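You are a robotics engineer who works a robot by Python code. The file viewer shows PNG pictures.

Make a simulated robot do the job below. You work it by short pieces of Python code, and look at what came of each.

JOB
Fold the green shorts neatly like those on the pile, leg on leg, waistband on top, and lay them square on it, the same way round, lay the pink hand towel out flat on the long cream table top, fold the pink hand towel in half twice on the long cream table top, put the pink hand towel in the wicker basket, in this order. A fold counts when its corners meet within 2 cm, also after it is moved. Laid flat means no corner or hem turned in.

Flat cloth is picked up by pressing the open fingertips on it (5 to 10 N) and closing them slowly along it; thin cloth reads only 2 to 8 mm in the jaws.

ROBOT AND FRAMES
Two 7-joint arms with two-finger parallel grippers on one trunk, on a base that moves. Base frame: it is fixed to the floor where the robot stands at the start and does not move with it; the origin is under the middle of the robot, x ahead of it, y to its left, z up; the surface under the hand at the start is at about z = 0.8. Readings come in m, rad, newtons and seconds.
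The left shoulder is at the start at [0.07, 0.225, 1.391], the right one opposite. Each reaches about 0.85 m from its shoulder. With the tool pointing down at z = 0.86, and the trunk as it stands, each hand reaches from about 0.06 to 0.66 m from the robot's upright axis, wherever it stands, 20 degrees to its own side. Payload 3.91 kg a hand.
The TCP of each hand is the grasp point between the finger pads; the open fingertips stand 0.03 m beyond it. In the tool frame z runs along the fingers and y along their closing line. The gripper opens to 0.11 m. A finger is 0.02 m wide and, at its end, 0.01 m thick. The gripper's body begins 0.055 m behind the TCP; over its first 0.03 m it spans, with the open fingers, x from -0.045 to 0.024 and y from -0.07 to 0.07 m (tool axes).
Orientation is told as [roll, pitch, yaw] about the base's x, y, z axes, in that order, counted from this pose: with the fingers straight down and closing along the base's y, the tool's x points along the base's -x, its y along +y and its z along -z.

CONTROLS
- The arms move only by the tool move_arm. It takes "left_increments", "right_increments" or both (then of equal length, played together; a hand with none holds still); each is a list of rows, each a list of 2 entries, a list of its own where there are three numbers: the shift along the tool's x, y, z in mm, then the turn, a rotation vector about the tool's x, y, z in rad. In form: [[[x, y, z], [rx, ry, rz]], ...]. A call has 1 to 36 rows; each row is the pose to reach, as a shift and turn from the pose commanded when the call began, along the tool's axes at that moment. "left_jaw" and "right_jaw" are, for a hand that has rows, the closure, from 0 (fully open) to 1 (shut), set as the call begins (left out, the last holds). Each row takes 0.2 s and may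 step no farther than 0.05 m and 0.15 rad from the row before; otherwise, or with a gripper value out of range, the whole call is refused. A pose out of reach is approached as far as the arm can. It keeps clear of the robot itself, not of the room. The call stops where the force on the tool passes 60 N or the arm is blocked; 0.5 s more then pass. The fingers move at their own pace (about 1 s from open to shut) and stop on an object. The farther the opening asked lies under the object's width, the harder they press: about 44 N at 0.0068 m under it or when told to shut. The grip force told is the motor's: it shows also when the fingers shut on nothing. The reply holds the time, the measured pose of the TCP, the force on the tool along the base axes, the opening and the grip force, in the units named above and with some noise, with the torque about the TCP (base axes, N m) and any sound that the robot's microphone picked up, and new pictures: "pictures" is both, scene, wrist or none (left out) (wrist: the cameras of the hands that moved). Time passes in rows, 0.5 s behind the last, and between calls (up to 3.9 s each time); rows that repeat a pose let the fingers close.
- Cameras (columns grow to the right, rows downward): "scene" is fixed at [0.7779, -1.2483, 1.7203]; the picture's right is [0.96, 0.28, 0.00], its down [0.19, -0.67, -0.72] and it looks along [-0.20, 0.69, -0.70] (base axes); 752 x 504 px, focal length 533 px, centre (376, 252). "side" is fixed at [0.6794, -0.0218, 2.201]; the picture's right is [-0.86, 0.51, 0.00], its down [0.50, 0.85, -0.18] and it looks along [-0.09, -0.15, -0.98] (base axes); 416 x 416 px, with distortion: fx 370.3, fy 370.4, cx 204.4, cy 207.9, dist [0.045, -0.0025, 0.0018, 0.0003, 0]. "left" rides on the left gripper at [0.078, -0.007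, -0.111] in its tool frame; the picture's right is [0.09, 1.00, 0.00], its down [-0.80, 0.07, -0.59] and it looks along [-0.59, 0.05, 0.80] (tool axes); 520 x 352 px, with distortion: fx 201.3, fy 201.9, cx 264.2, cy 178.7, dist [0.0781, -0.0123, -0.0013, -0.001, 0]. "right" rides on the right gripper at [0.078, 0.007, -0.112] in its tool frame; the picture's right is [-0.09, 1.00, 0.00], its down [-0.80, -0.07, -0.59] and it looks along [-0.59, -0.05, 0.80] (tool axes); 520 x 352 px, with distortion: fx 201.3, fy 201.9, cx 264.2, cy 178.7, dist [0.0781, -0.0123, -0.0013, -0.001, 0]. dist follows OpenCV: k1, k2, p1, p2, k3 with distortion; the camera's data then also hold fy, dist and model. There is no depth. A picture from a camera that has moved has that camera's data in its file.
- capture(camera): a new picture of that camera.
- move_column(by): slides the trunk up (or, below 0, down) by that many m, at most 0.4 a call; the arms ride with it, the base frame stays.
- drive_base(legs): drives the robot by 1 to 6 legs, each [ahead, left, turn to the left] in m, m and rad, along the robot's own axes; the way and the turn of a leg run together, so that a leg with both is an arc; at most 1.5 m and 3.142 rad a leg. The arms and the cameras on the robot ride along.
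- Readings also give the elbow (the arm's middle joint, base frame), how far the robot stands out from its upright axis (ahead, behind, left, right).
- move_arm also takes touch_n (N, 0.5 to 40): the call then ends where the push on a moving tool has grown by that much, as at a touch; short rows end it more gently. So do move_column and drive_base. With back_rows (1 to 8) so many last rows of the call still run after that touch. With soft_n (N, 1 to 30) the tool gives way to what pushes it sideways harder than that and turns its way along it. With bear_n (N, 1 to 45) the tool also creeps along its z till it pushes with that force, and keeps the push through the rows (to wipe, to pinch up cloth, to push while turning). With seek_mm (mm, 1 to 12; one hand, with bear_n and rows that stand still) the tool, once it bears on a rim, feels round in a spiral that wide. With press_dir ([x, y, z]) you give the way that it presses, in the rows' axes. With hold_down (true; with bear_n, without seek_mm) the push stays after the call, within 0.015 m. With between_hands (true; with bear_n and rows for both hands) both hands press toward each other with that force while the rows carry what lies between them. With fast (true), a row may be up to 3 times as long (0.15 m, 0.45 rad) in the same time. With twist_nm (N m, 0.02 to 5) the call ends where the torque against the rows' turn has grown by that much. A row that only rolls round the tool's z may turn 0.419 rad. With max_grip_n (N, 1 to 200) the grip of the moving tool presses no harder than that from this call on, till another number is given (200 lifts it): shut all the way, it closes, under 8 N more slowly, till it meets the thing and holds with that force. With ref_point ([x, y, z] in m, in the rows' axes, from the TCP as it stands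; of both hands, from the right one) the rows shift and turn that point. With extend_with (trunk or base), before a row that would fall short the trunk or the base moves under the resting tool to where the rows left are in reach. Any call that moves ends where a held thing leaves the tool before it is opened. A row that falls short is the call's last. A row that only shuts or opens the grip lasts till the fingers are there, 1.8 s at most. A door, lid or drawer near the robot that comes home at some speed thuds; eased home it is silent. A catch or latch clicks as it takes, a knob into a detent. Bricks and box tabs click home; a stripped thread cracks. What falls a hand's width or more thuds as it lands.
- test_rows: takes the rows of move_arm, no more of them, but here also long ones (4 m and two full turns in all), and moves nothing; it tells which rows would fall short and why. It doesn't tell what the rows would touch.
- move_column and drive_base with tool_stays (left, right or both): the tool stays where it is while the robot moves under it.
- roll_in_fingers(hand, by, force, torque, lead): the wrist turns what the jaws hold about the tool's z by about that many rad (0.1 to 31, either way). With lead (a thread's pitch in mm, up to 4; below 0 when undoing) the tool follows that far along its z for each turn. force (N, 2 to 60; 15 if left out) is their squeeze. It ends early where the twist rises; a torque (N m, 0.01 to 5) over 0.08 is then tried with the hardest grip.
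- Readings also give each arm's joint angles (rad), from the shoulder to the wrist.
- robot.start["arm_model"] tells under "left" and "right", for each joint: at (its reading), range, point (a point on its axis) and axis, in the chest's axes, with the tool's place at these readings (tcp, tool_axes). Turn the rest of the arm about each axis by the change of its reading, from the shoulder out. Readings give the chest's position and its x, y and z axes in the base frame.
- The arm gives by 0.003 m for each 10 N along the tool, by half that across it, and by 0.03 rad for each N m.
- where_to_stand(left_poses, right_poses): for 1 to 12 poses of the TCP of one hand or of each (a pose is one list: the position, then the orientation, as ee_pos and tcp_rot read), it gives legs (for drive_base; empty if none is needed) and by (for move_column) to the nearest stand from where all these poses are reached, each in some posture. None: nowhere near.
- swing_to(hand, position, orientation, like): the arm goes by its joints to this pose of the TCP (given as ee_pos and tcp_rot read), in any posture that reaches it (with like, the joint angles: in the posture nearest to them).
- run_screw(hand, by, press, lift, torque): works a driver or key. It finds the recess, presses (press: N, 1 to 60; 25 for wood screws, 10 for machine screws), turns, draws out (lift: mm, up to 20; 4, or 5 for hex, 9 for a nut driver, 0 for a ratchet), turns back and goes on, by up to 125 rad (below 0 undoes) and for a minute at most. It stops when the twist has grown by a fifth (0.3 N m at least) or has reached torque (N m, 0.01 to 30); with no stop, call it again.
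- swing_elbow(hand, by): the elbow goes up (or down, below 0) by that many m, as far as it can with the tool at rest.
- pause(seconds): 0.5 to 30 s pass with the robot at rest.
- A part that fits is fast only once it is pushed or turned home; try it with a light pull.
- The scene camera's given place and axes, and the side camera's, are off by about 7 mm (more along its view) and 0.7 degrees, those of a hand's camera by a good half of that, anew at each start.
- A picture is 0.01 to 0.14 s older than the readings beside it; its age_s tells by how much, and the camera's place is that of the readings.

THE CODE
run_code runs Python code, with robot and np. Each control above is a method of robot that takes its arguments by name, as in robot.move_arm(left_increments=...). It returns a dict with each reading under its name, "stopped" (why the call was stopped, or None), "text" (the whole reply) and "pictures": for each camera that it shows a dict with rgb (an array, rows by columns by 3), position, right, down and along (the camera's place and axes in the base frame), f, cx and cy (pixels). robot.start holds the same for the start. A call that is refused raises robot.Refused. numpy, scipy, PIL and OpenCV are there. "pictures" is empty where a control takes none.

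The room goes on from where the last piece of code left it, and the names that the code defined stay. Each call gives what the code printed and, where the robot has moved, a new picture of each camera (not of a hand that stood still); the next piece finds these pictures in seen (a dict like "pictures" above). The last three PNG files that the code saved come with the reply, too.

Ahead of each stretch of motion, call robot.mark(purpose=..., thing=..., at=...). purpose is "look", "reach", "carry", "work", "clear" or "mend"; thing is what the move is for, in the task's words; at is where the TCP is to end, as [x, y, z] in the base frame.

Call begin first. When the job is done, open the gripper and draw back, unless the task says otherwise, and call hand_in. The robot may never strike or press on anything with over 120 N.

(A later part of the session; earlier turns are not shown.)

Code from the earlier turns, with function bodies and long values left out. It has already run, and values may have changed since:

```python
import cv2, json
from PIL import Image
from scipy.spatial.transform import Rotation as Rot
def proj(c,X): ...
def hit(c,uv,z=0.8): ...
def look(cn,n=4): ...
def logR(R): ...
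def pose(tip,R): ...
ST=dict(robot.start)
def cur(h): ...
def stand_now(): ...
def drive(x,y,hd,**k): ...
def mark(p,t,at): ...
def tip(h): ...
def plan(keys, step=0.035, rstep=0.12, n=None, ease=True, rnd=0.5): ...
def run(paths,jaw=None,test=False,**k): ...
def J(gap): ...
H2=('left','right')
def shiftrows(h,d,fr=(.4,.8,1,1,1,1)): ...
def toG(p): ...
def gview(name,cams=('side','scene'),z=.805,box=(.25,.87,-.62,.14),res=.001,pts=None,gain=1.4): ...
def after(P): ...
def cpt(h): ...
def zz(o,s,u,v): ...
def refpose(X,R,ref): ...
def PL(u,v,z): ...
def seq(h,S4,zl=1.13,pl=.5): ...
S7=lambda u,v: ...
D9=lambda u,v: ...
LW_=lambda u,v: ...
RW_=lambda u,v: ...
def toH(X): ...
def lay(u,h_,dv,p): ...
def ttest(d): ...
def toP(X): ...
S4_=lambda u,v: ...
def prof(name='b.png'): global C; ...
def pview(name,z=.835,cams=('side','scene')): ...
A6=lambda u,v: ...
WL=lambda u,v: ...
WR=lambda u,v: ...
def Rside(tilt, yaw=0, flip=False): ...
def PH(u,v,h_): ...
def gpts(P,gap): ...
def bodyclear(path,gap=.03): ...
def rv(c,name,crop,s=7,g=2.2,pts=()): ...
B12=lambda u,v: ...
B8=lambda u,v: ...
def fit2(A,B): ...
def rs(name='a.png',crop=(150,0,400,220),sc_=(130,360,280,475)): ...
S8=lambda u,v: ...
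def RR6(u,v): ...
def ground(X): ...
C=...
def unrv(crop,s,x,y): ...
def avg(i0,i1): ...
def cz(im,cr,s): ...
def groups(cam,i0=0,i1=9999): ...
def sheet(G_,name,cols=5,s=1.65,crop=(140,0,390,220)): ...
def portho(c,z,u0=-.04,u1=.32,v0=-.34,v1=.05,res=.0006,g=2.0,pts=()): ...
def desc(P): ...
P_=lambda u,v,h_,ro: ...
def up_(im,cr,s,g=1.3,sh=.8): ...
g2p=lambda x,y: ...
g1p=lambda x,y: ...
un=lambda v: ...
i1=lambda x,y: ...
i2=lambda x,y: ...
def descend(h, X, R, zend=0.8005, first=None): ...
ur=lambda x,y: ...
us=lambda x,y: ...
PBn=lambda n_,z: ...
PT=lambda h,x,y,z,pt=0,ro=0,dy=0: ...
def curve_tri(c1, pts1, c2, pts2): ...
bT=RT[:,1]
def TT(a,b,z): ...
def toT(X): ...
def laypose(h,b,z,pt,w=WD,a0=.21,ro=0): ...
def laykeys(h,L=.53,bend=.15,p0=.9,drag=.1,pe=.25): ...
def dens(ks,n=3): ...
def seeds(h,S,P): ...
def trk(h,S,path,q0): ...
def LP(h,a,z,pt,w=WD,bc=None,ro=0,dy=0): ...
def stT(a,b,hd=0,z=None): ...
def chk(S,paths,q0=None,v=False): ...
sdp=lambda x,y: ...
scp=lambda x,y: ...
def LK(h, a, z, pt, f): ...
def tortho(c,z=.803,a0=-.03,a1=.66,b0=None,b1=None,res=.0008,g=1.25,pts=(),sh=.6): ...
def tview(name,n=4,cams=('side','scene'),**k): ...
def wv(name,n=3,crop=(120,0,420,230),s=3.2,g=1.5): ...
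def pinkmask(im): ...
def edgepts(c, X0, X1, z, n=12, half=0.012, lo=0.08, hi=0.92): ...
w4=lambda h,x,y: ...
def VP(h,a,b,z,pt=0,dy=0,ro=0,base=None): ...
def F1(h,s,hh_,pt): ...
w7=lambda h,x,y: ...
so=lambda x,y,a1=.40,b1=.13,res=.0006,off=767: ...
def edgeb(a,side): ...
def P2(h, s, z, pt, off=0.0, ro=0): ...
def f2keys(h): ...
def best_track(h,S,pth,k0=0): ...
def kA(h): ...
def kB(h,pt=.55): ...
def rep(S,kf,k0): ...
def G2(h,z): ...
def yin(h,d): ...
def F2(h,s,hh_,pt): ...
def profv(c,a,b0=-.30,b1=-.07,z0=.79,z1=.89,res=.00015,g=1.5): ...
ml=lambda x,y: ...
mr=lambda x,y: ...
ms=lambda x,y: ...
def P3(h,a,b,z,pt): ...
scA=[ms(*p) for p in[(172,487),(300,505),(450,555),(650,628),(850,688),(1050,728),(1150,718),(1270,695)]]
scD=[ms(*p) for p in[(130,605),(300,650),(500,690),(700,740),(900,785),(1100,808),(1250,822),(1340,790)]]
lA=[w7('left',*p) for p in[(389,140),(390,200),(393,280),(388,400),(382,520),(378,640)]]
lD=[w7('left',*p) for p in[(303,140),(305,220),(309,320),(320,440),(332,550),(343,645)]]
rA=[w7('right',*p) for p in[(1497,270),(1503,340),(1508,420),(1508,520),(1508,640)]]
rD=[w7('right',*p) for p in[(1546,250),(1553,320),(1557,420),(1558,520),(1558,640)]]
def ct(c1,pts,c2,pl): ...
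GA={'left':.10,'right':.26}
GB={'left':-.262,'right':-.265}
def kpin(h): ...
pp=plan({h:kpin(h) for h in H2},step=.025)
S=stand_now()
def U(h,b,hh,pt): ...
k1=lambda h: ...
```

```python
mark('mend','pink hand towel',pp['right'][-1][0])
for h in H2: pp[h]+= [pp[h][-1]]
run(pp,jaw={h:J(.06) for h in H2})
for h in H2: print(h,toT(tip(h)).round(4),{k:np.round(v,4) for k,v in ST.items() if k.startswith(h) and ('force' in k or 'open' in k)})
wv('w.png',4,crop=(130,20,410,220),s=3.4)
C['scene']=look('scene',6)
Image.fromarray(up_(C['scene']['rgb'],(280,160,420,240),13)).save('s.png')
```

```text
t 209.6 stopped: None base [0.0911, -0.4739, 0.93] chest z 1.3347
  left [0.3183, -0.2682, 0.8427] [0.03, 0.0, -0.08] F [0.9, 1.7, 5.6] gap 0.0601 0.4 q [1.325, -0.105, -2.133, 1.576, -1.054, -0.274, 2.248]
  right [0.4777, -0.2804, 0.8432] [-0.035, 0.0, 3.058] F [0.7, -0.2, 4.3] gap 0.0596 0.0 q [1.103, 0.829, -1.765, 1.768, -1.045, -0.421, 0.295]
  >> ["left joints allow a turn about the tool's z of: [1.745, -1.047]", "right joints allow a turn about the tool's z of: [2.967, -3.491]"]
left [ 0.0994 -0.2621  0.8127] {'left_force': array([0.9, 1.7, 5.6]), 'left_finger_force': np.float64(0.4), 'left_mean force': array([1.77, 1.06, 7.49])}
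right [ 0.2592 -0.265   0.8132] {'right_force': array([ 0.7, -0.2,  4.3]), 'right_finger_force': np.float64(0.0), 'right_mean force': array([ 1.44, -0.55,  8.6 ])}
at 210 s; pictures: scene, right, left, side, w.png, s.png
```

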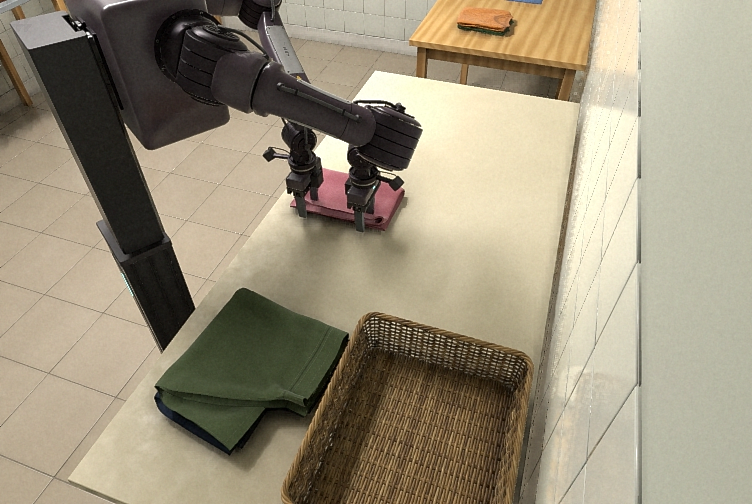

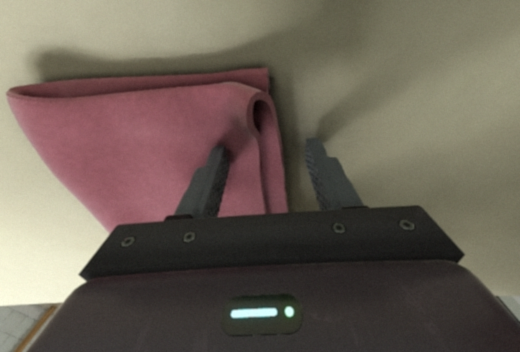

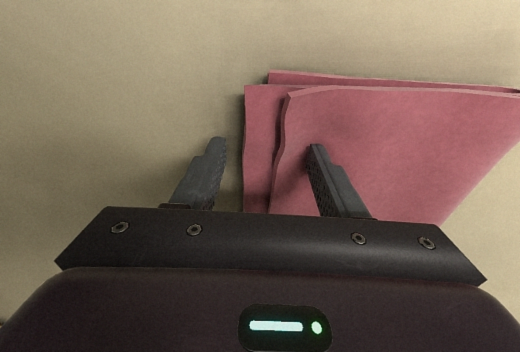

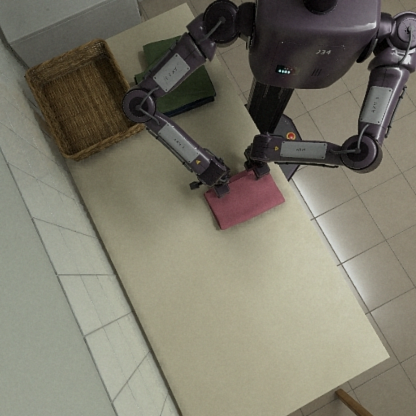

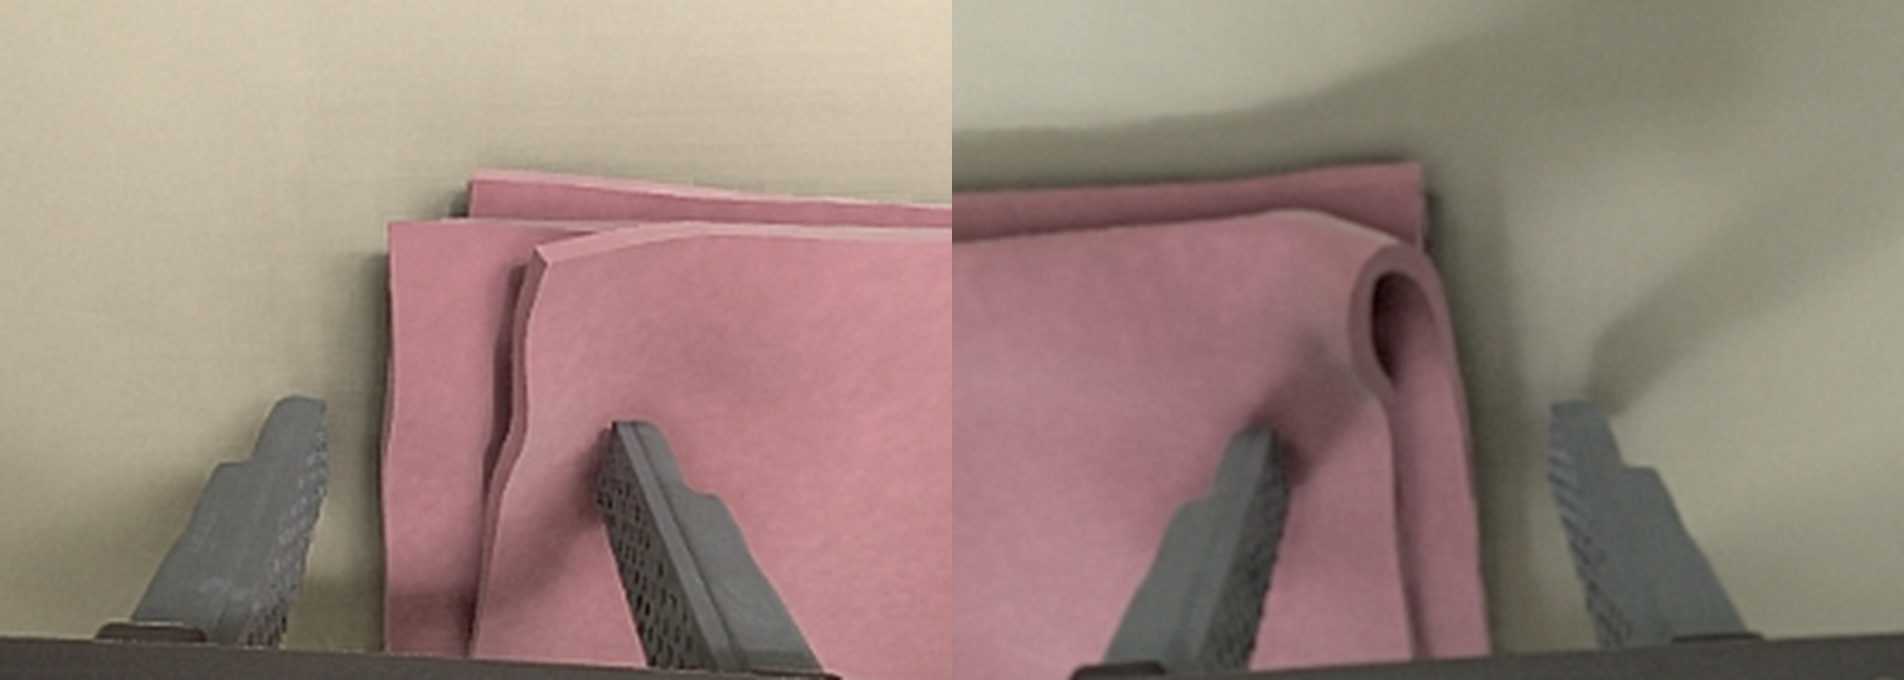

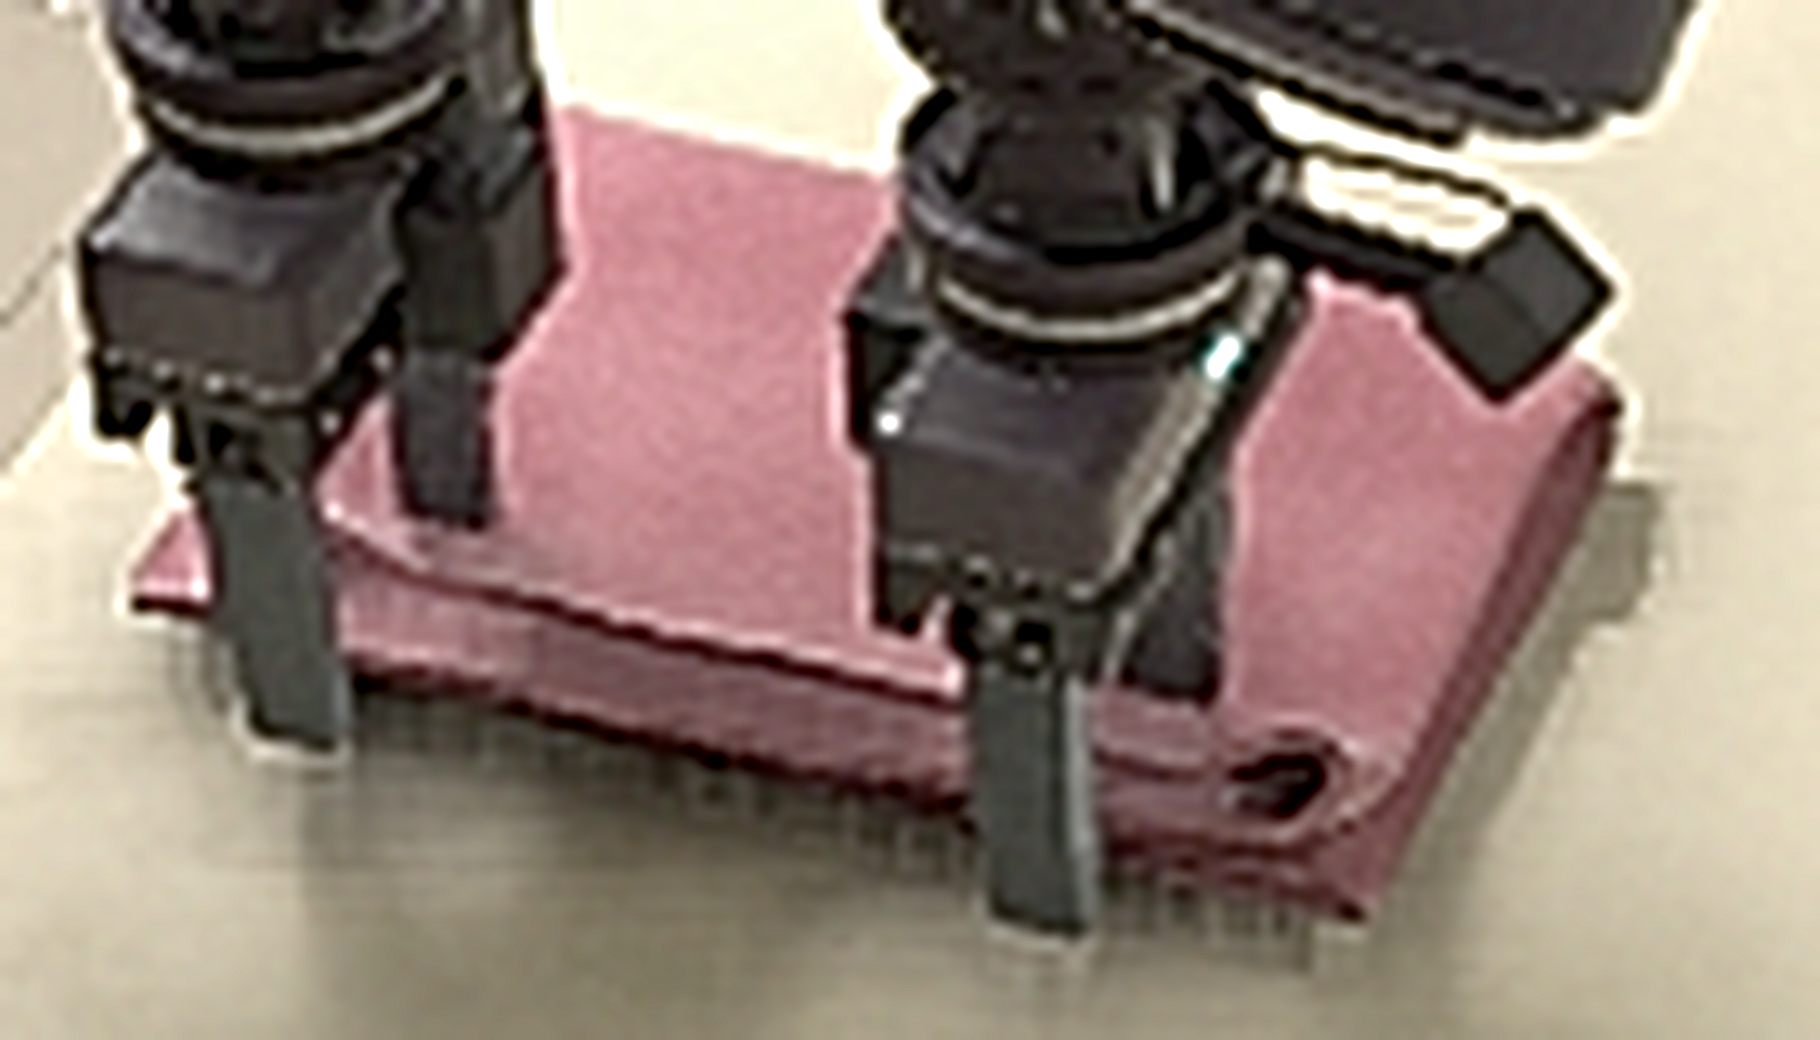

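```python
pl=[ms(*p) for p in [(130,590),(345,652),(560,700),(750,765),(950,800),(1110,838),(1290,838)]]
print(ct(C['left'],[w7('left',*p) for p in[(390,225),(393,320),(385,450),(388,600)]],C['scene'],pl))
print(ct(C['right'],[w7('right',*p) for p in[(1455,330),(1472,420),(1482,520),(1490,640)]],C['scene'],pl))
for h in H2:
    p,R=cur(h);y=yin(h,bT);print(h,[toT(tip(h)+s*y*.03).round(4) for s in(-1,1)])
```

```text
[[0.0531, -0.2784, 0.8203], [0.0688, -0.278, 0.8203], [0.0956, -0.2797, 0.8201], [0.1368, -0.2792, 0.8198]]
[[0.2917, -0.2766, 0.8236], [0.271, -0.2787, 0.8193], [0.2445, -0.2795, 0.8181], [0.2035, -0.2797, 0.8163]]
left [array([ 0.0987, -0.292 ,  0.8118]), array([ 0.1001, -0.2321,  0.8136])]
right [array([ 0.2584, -0.295 ,  0.8122]), array([ 0.26  , -0.235 ,  0.8143])]
at 210 s; pictures: none, as the robot has not moved
```

```python
mark('mend','pink hand towel',cur('right')[0]+.026*bT)
pa={}
for h in H2:
    t0=toT(tip(h));pa[h]=[]
    for f in(.5,.95,1,1,1,1):
        P=P3(h,t0[0]+.0006*f,t0[1]+.026*f,t0[2]+.0009*min(1,2*f),.0)
        p0,R0_=cur(h);Rn=Rot.from_rotvec(logR(P3(h,0,0,0,0)[1]@P3(h,0,0,0,.03)[1].T)*min(1,2*f)).as_matrix()@R0_
        pa[h].append(pose(TT(t0[0]+.0006*f,t0[1]+.026*f,t0[2]+.0009*min(1,2*f)),Rn))
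run(pa,jaw={h:1 for h in H2})
for h in H2: print(h,toT(tip(h)).round(4))
wv('w.png',4,crop=(130,20,410,220),s=3.4)
C['scene']=look('scene',6)
Image.fromarray(up_(C['scene']['rgb'],(280,160,420,240),13)).save('s.png')
```

```text
t 211.3 stopped: None base [0.0911, -0.4738, 0.93] chest z 1.3346
  left [0.3212, -0.2419, 0.8445] [0.003, -0.002, -0.085] F [1.5, -1.1, 6.2] gap 0.0073 32.5 q [1.347, -0.038, -2.128, 1.569, -1.023, -0.23, 2.164]
  right [0.4799, -0.2522, 0.8459] [-0.007, 0.0, 3.058] F [1.9, 2.1, 6.8] gap 0.005 44.1 q [1.126, 0.733, -1.74, 1.663, -1.114, -0.374, 0.314]
  >> ["left joints allow a turn about the tool's z of: [2.094, -1.222]", "right joints allow a turn about the tool's z of: [2.967, -3.665]"]
left [ 0.1008 -0.2365  0.8145]
right [ 0.2598 -0.2376  0.8159]
at 211 s; pictures: scene, right, left, side, w.png, s.png
```

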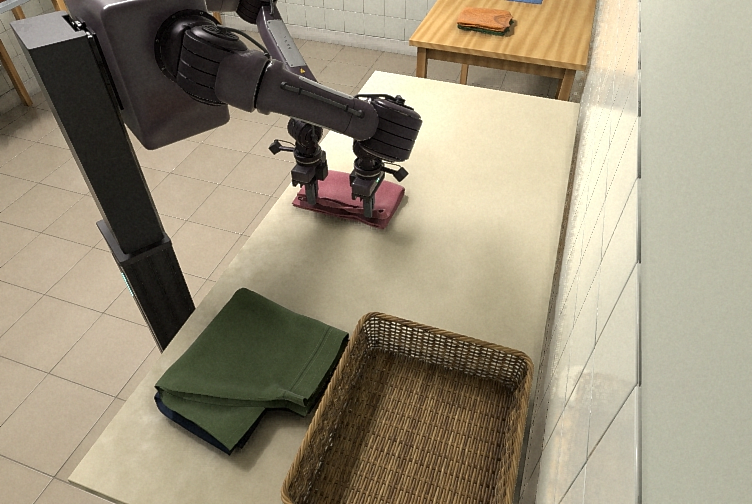

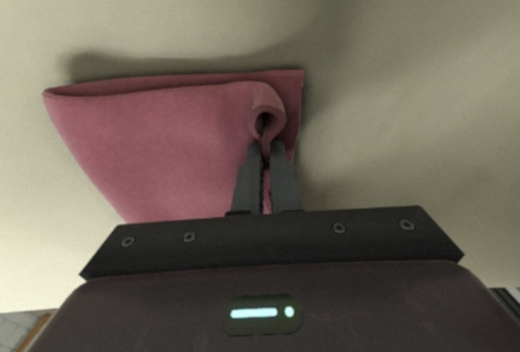

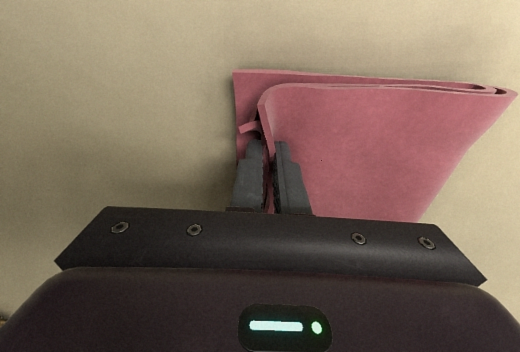

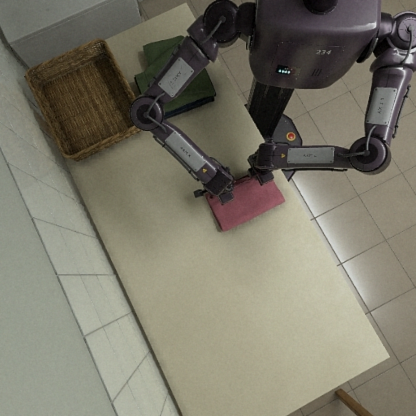

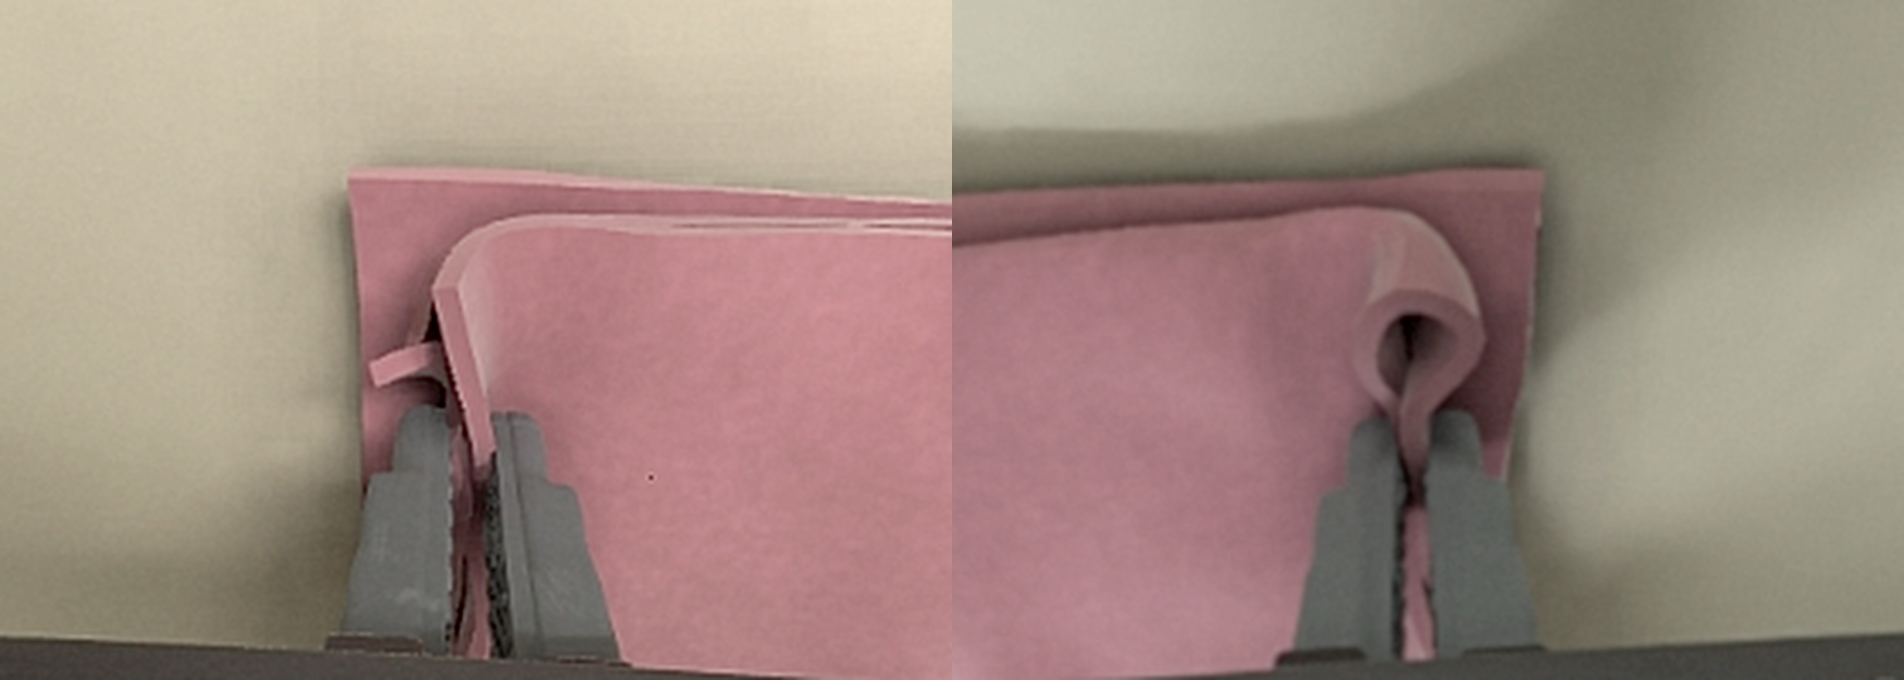

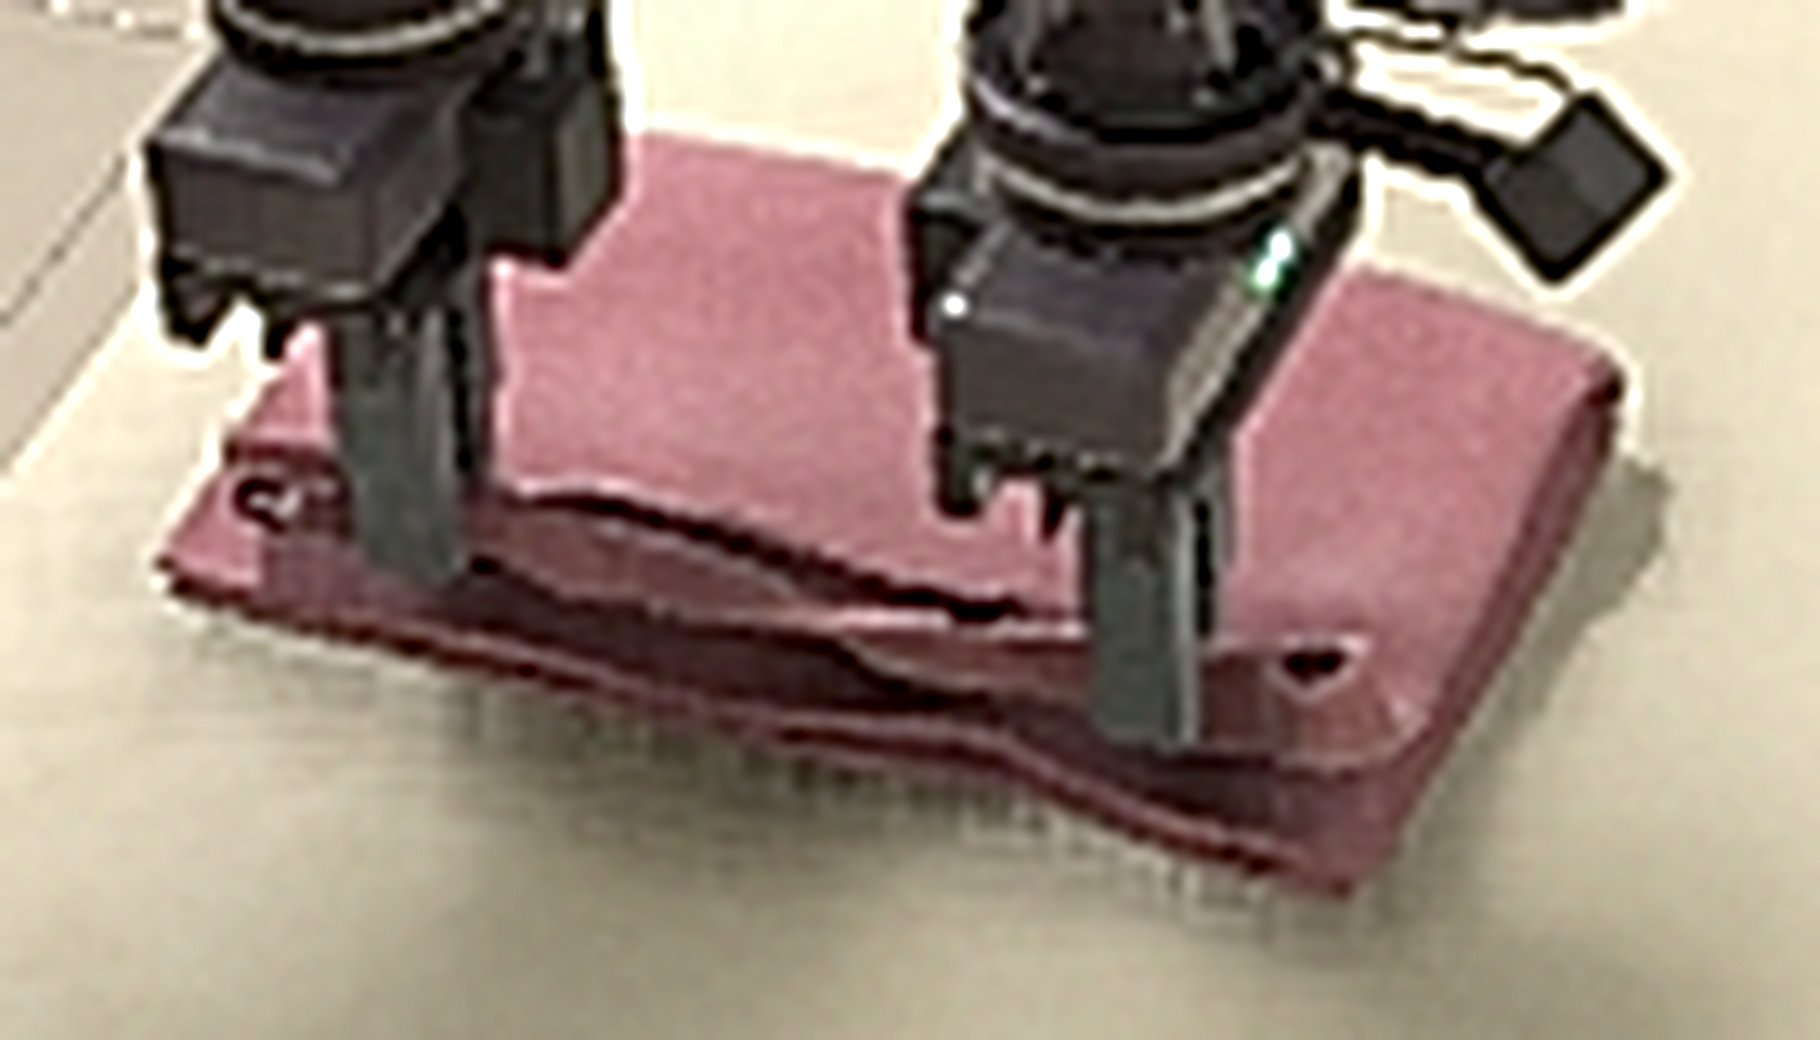

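```python
G0={h:toT(tip(h)) for h in H2}
def U(h,db,z,pt): return P3(h,G0[h][0]+db*.025,G0[h][1]+db,z,pt)
pp=plan({h:[U(h,.012,.85,0),U(h,.05,.912,-.02)] for h in H2},step=.022)
mark('mend','pink hand towel',pp['right'][-1][0])
run(pp)
C['scene']=look('scene',4);im1=up_(C['scene']['rgb'],(270,120,450,240),5)
ok=all(ST[h+'_gripper']>.002 if h+'_gripper' in ST else True for h in H2)
print([k for k in ST if k.startswith('left')])
Image.fromarray(im1).save('s.png')
```

```text
t 214.0 stopped: None base [0.0911, -0.4739, 0.93] chest z 1.3357
  left [0.3254, -0.1914, 0.9399] [-0.021, 0.007, -0.077] F [1.4, -0.4, -1.5] gap 0.0064 28.6 q [1.566, 0.117, -2.005, 1.738, -1.134, -0.058, 2.169]
  right [0.4842, -0.203, 0.9385] [0.03, -0.002, 3.065] F [1.2, 0.8, -2.0] gap 0.0048 43.8 q [1.426, 0.627, -1.812, 1.679, -1.283, -0.14, 0.482]
  >> ["left joints allow a turn about the tool's z of: [5.585, -0.873]", "right joints allow a turn about the tool's z of: [2.618, -3.665]"]
['left_ee_pos', 'left_tcp_rot', 'left_force', 'left_wrist_torque', 'left_finger_gap', 'left_finger_force', 'left_joint angles', 'left_elbow', "left joints allow a turn about the tool's z of", 'left_mean force']
at 214 s; pictures: scene, right, left, side, s.png
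```

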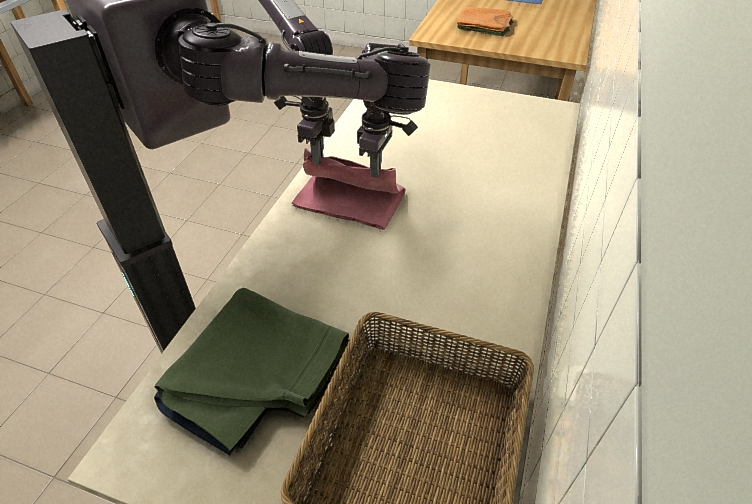

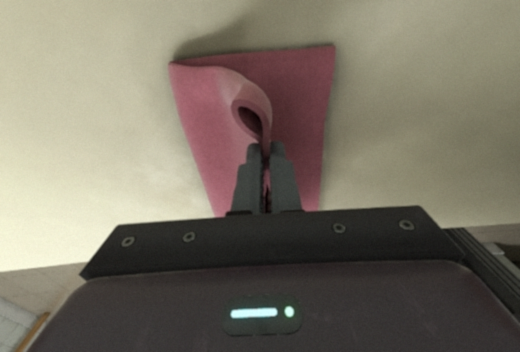

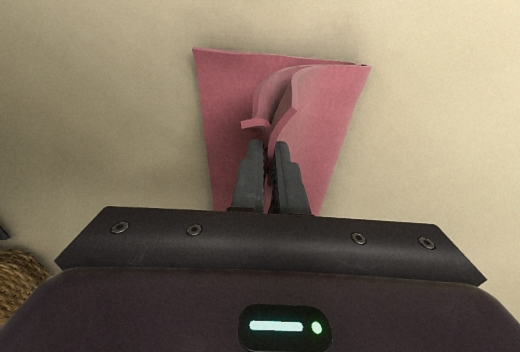

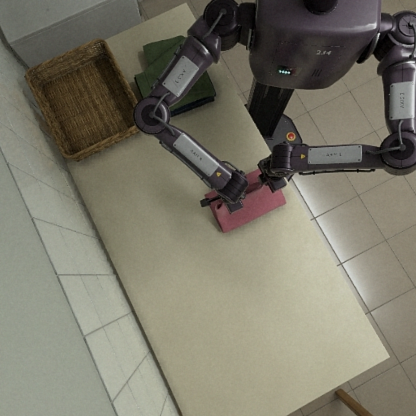

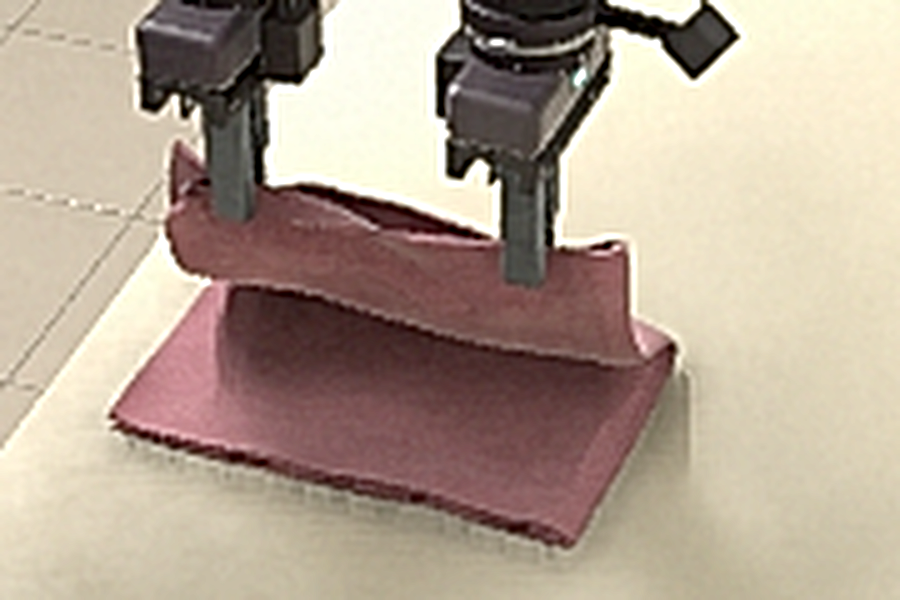

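```python
SA2=stT(-.11,-.305,.98)
mark('mend','pink hand towel',cur('right')[0]+.18*bT)
drive(*SA2[:3])
for h in H2: print(h,toT(tip(h)).round(4))
wv('w.png',4,crop=(110,20,410,220),s=3.2)
C['scene']=look('scene',6)
Image.fromarray(up_(C['scene']['rgb'],(280,100,450,240),8)).save('s.png')
```

```text
t 216.4 stopped: None base [0.1082, -0.2987, 0.93] chest z 1.3357
  left [0.3448, -0.0157, 0.9396] [-0.028, 0.005, -0.086] F [1.9, 0.8, -0.3] gap 0.0064 28.7 q [1.566, 0.122, -2.005, 1.74, -1.131, -0.056, 2.164]
  right [0.5038, -0.029, 0.9383] [0.031, -0.002, 3.058] F [1.6, 0.8, -1.7] gap 0.0048 44.0 q [1.426, 0.628, -1.812, 1.679, -1.283, -0.14, 0.482]
left [ 0.1112 -0.0102  0.9096]
right [ 0.2708 -0.0145  0.9083]
at 217 s; pictures: scene, right, left, side, w.png, s.png
```

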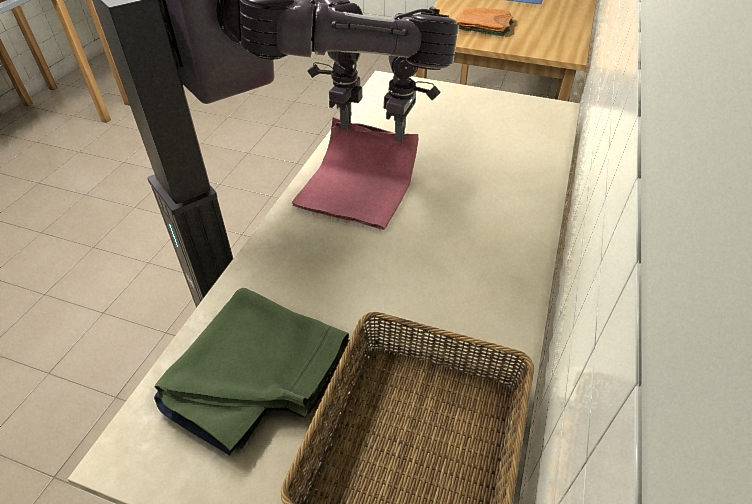

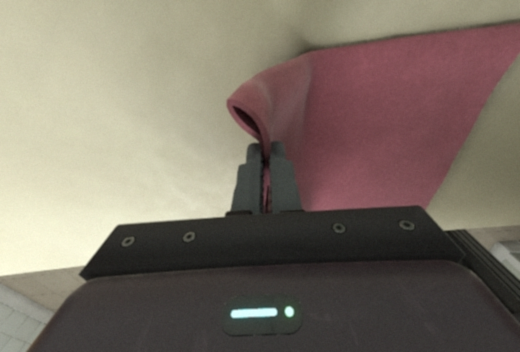

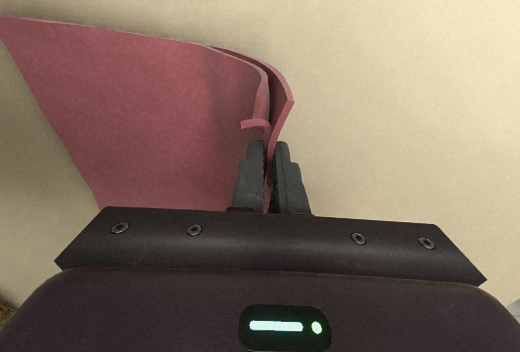

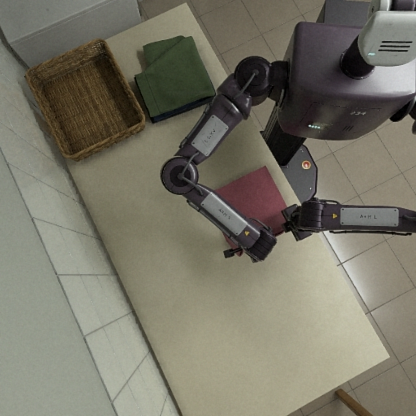

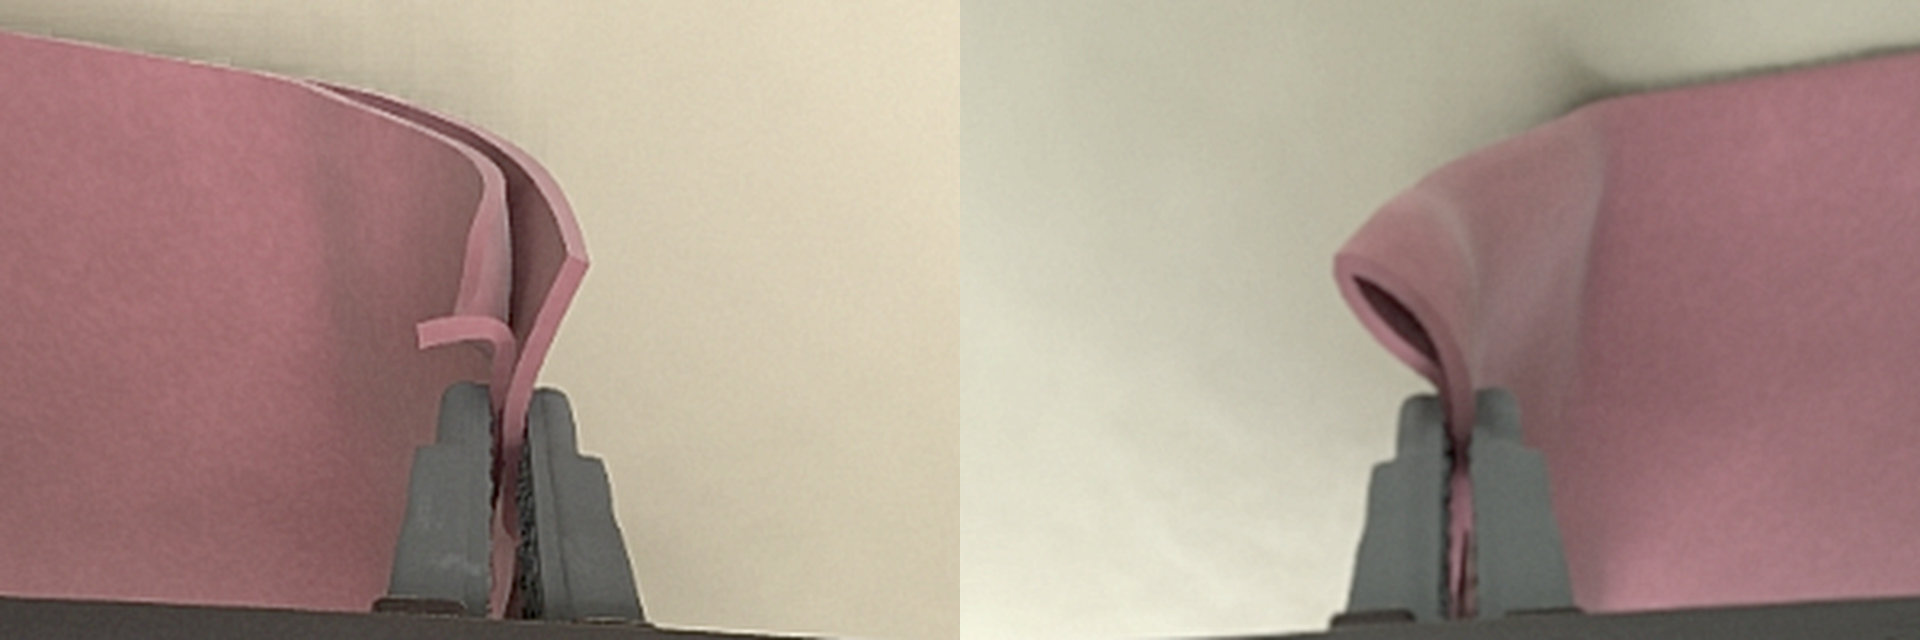

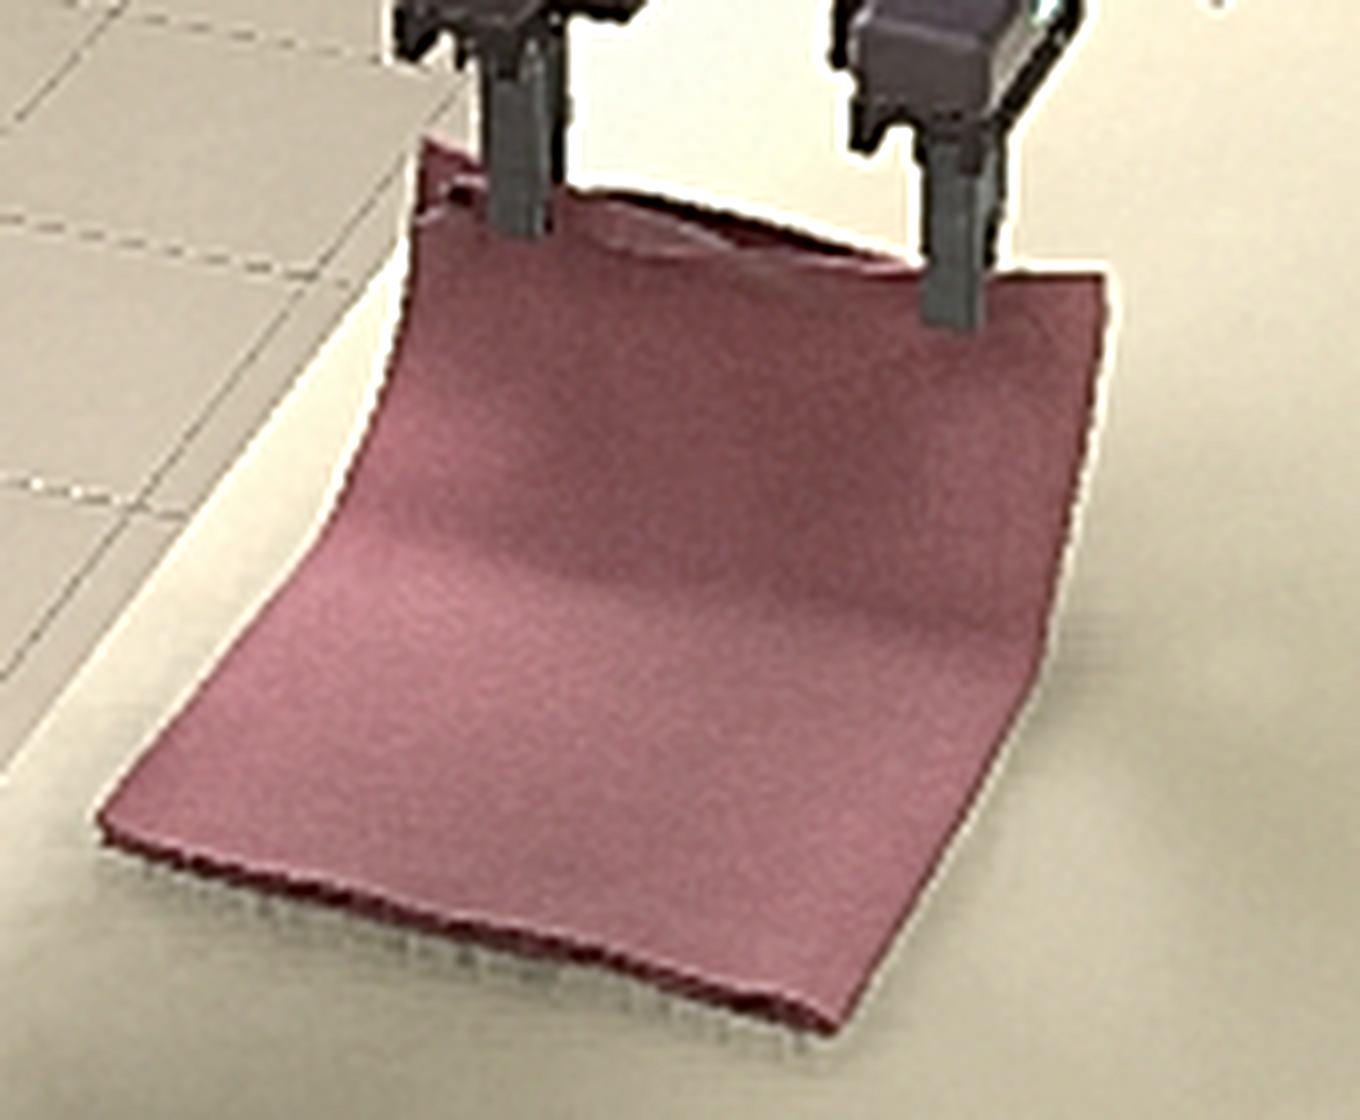

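```python
G1={h:toT(tip(h)) for h in H2}
def U(h,db,z,pt): return P3(h,G1[h][0]+db*.01,G1[h][1]+db,z,pt)
S0=C['scene']
pp=plan({h:[U(h,.03,.908,-.22)] for h in H2},step=.02,rstep=.06)
print(ttest(pp))
mark('mend','pink hand towel',pp['right'][-1][0])
run(pp)
for h in H2: print(h,toT(tip(h)).round(4))
wv('w.png',4,crop=(0,0,520,220),s=1.85)
C['scene']=look('scene',6)
Image.fromarray(np.vstack([up_(c['rgb'],(280,190,410,240),12) for c in(S0,C['scene'])])).save('s.png')
```

```text
every row is in reach
t 218.3 stopped: None base [0.1081, -0.2988, 0.93] chest z 1.3357
  left [0.3468, 0.0196, 0.9379] [-0.215, 0.002, -0.079] F [1.7, 0.9, -1.5] gap 0.0063 28.6 q [1.545, 0.248, -1.997, 1.63, -1.061, 0.147, 1.951]
  right [0.5059, 0.0069, 0.9373] [0.22, -0.003, 3.058] F [1.6, 0.3, -2.4] gap 0.0048 44.0 q [1.534, 0.328, -1.995, 1.335, -1.332, 0.161, 0.443]
  >> ["left joints allow a turn about the tool's z of: [5.236, -1.222]", "right joints allow a turn about the tool's z of: [2.618, -3.665]"]
left [0.1112 0.0196 0.9086]
right [0.2707 0.0158 0.908 ]
at 218 s; pictures: scene, right, left, side, w.png, s.png
```

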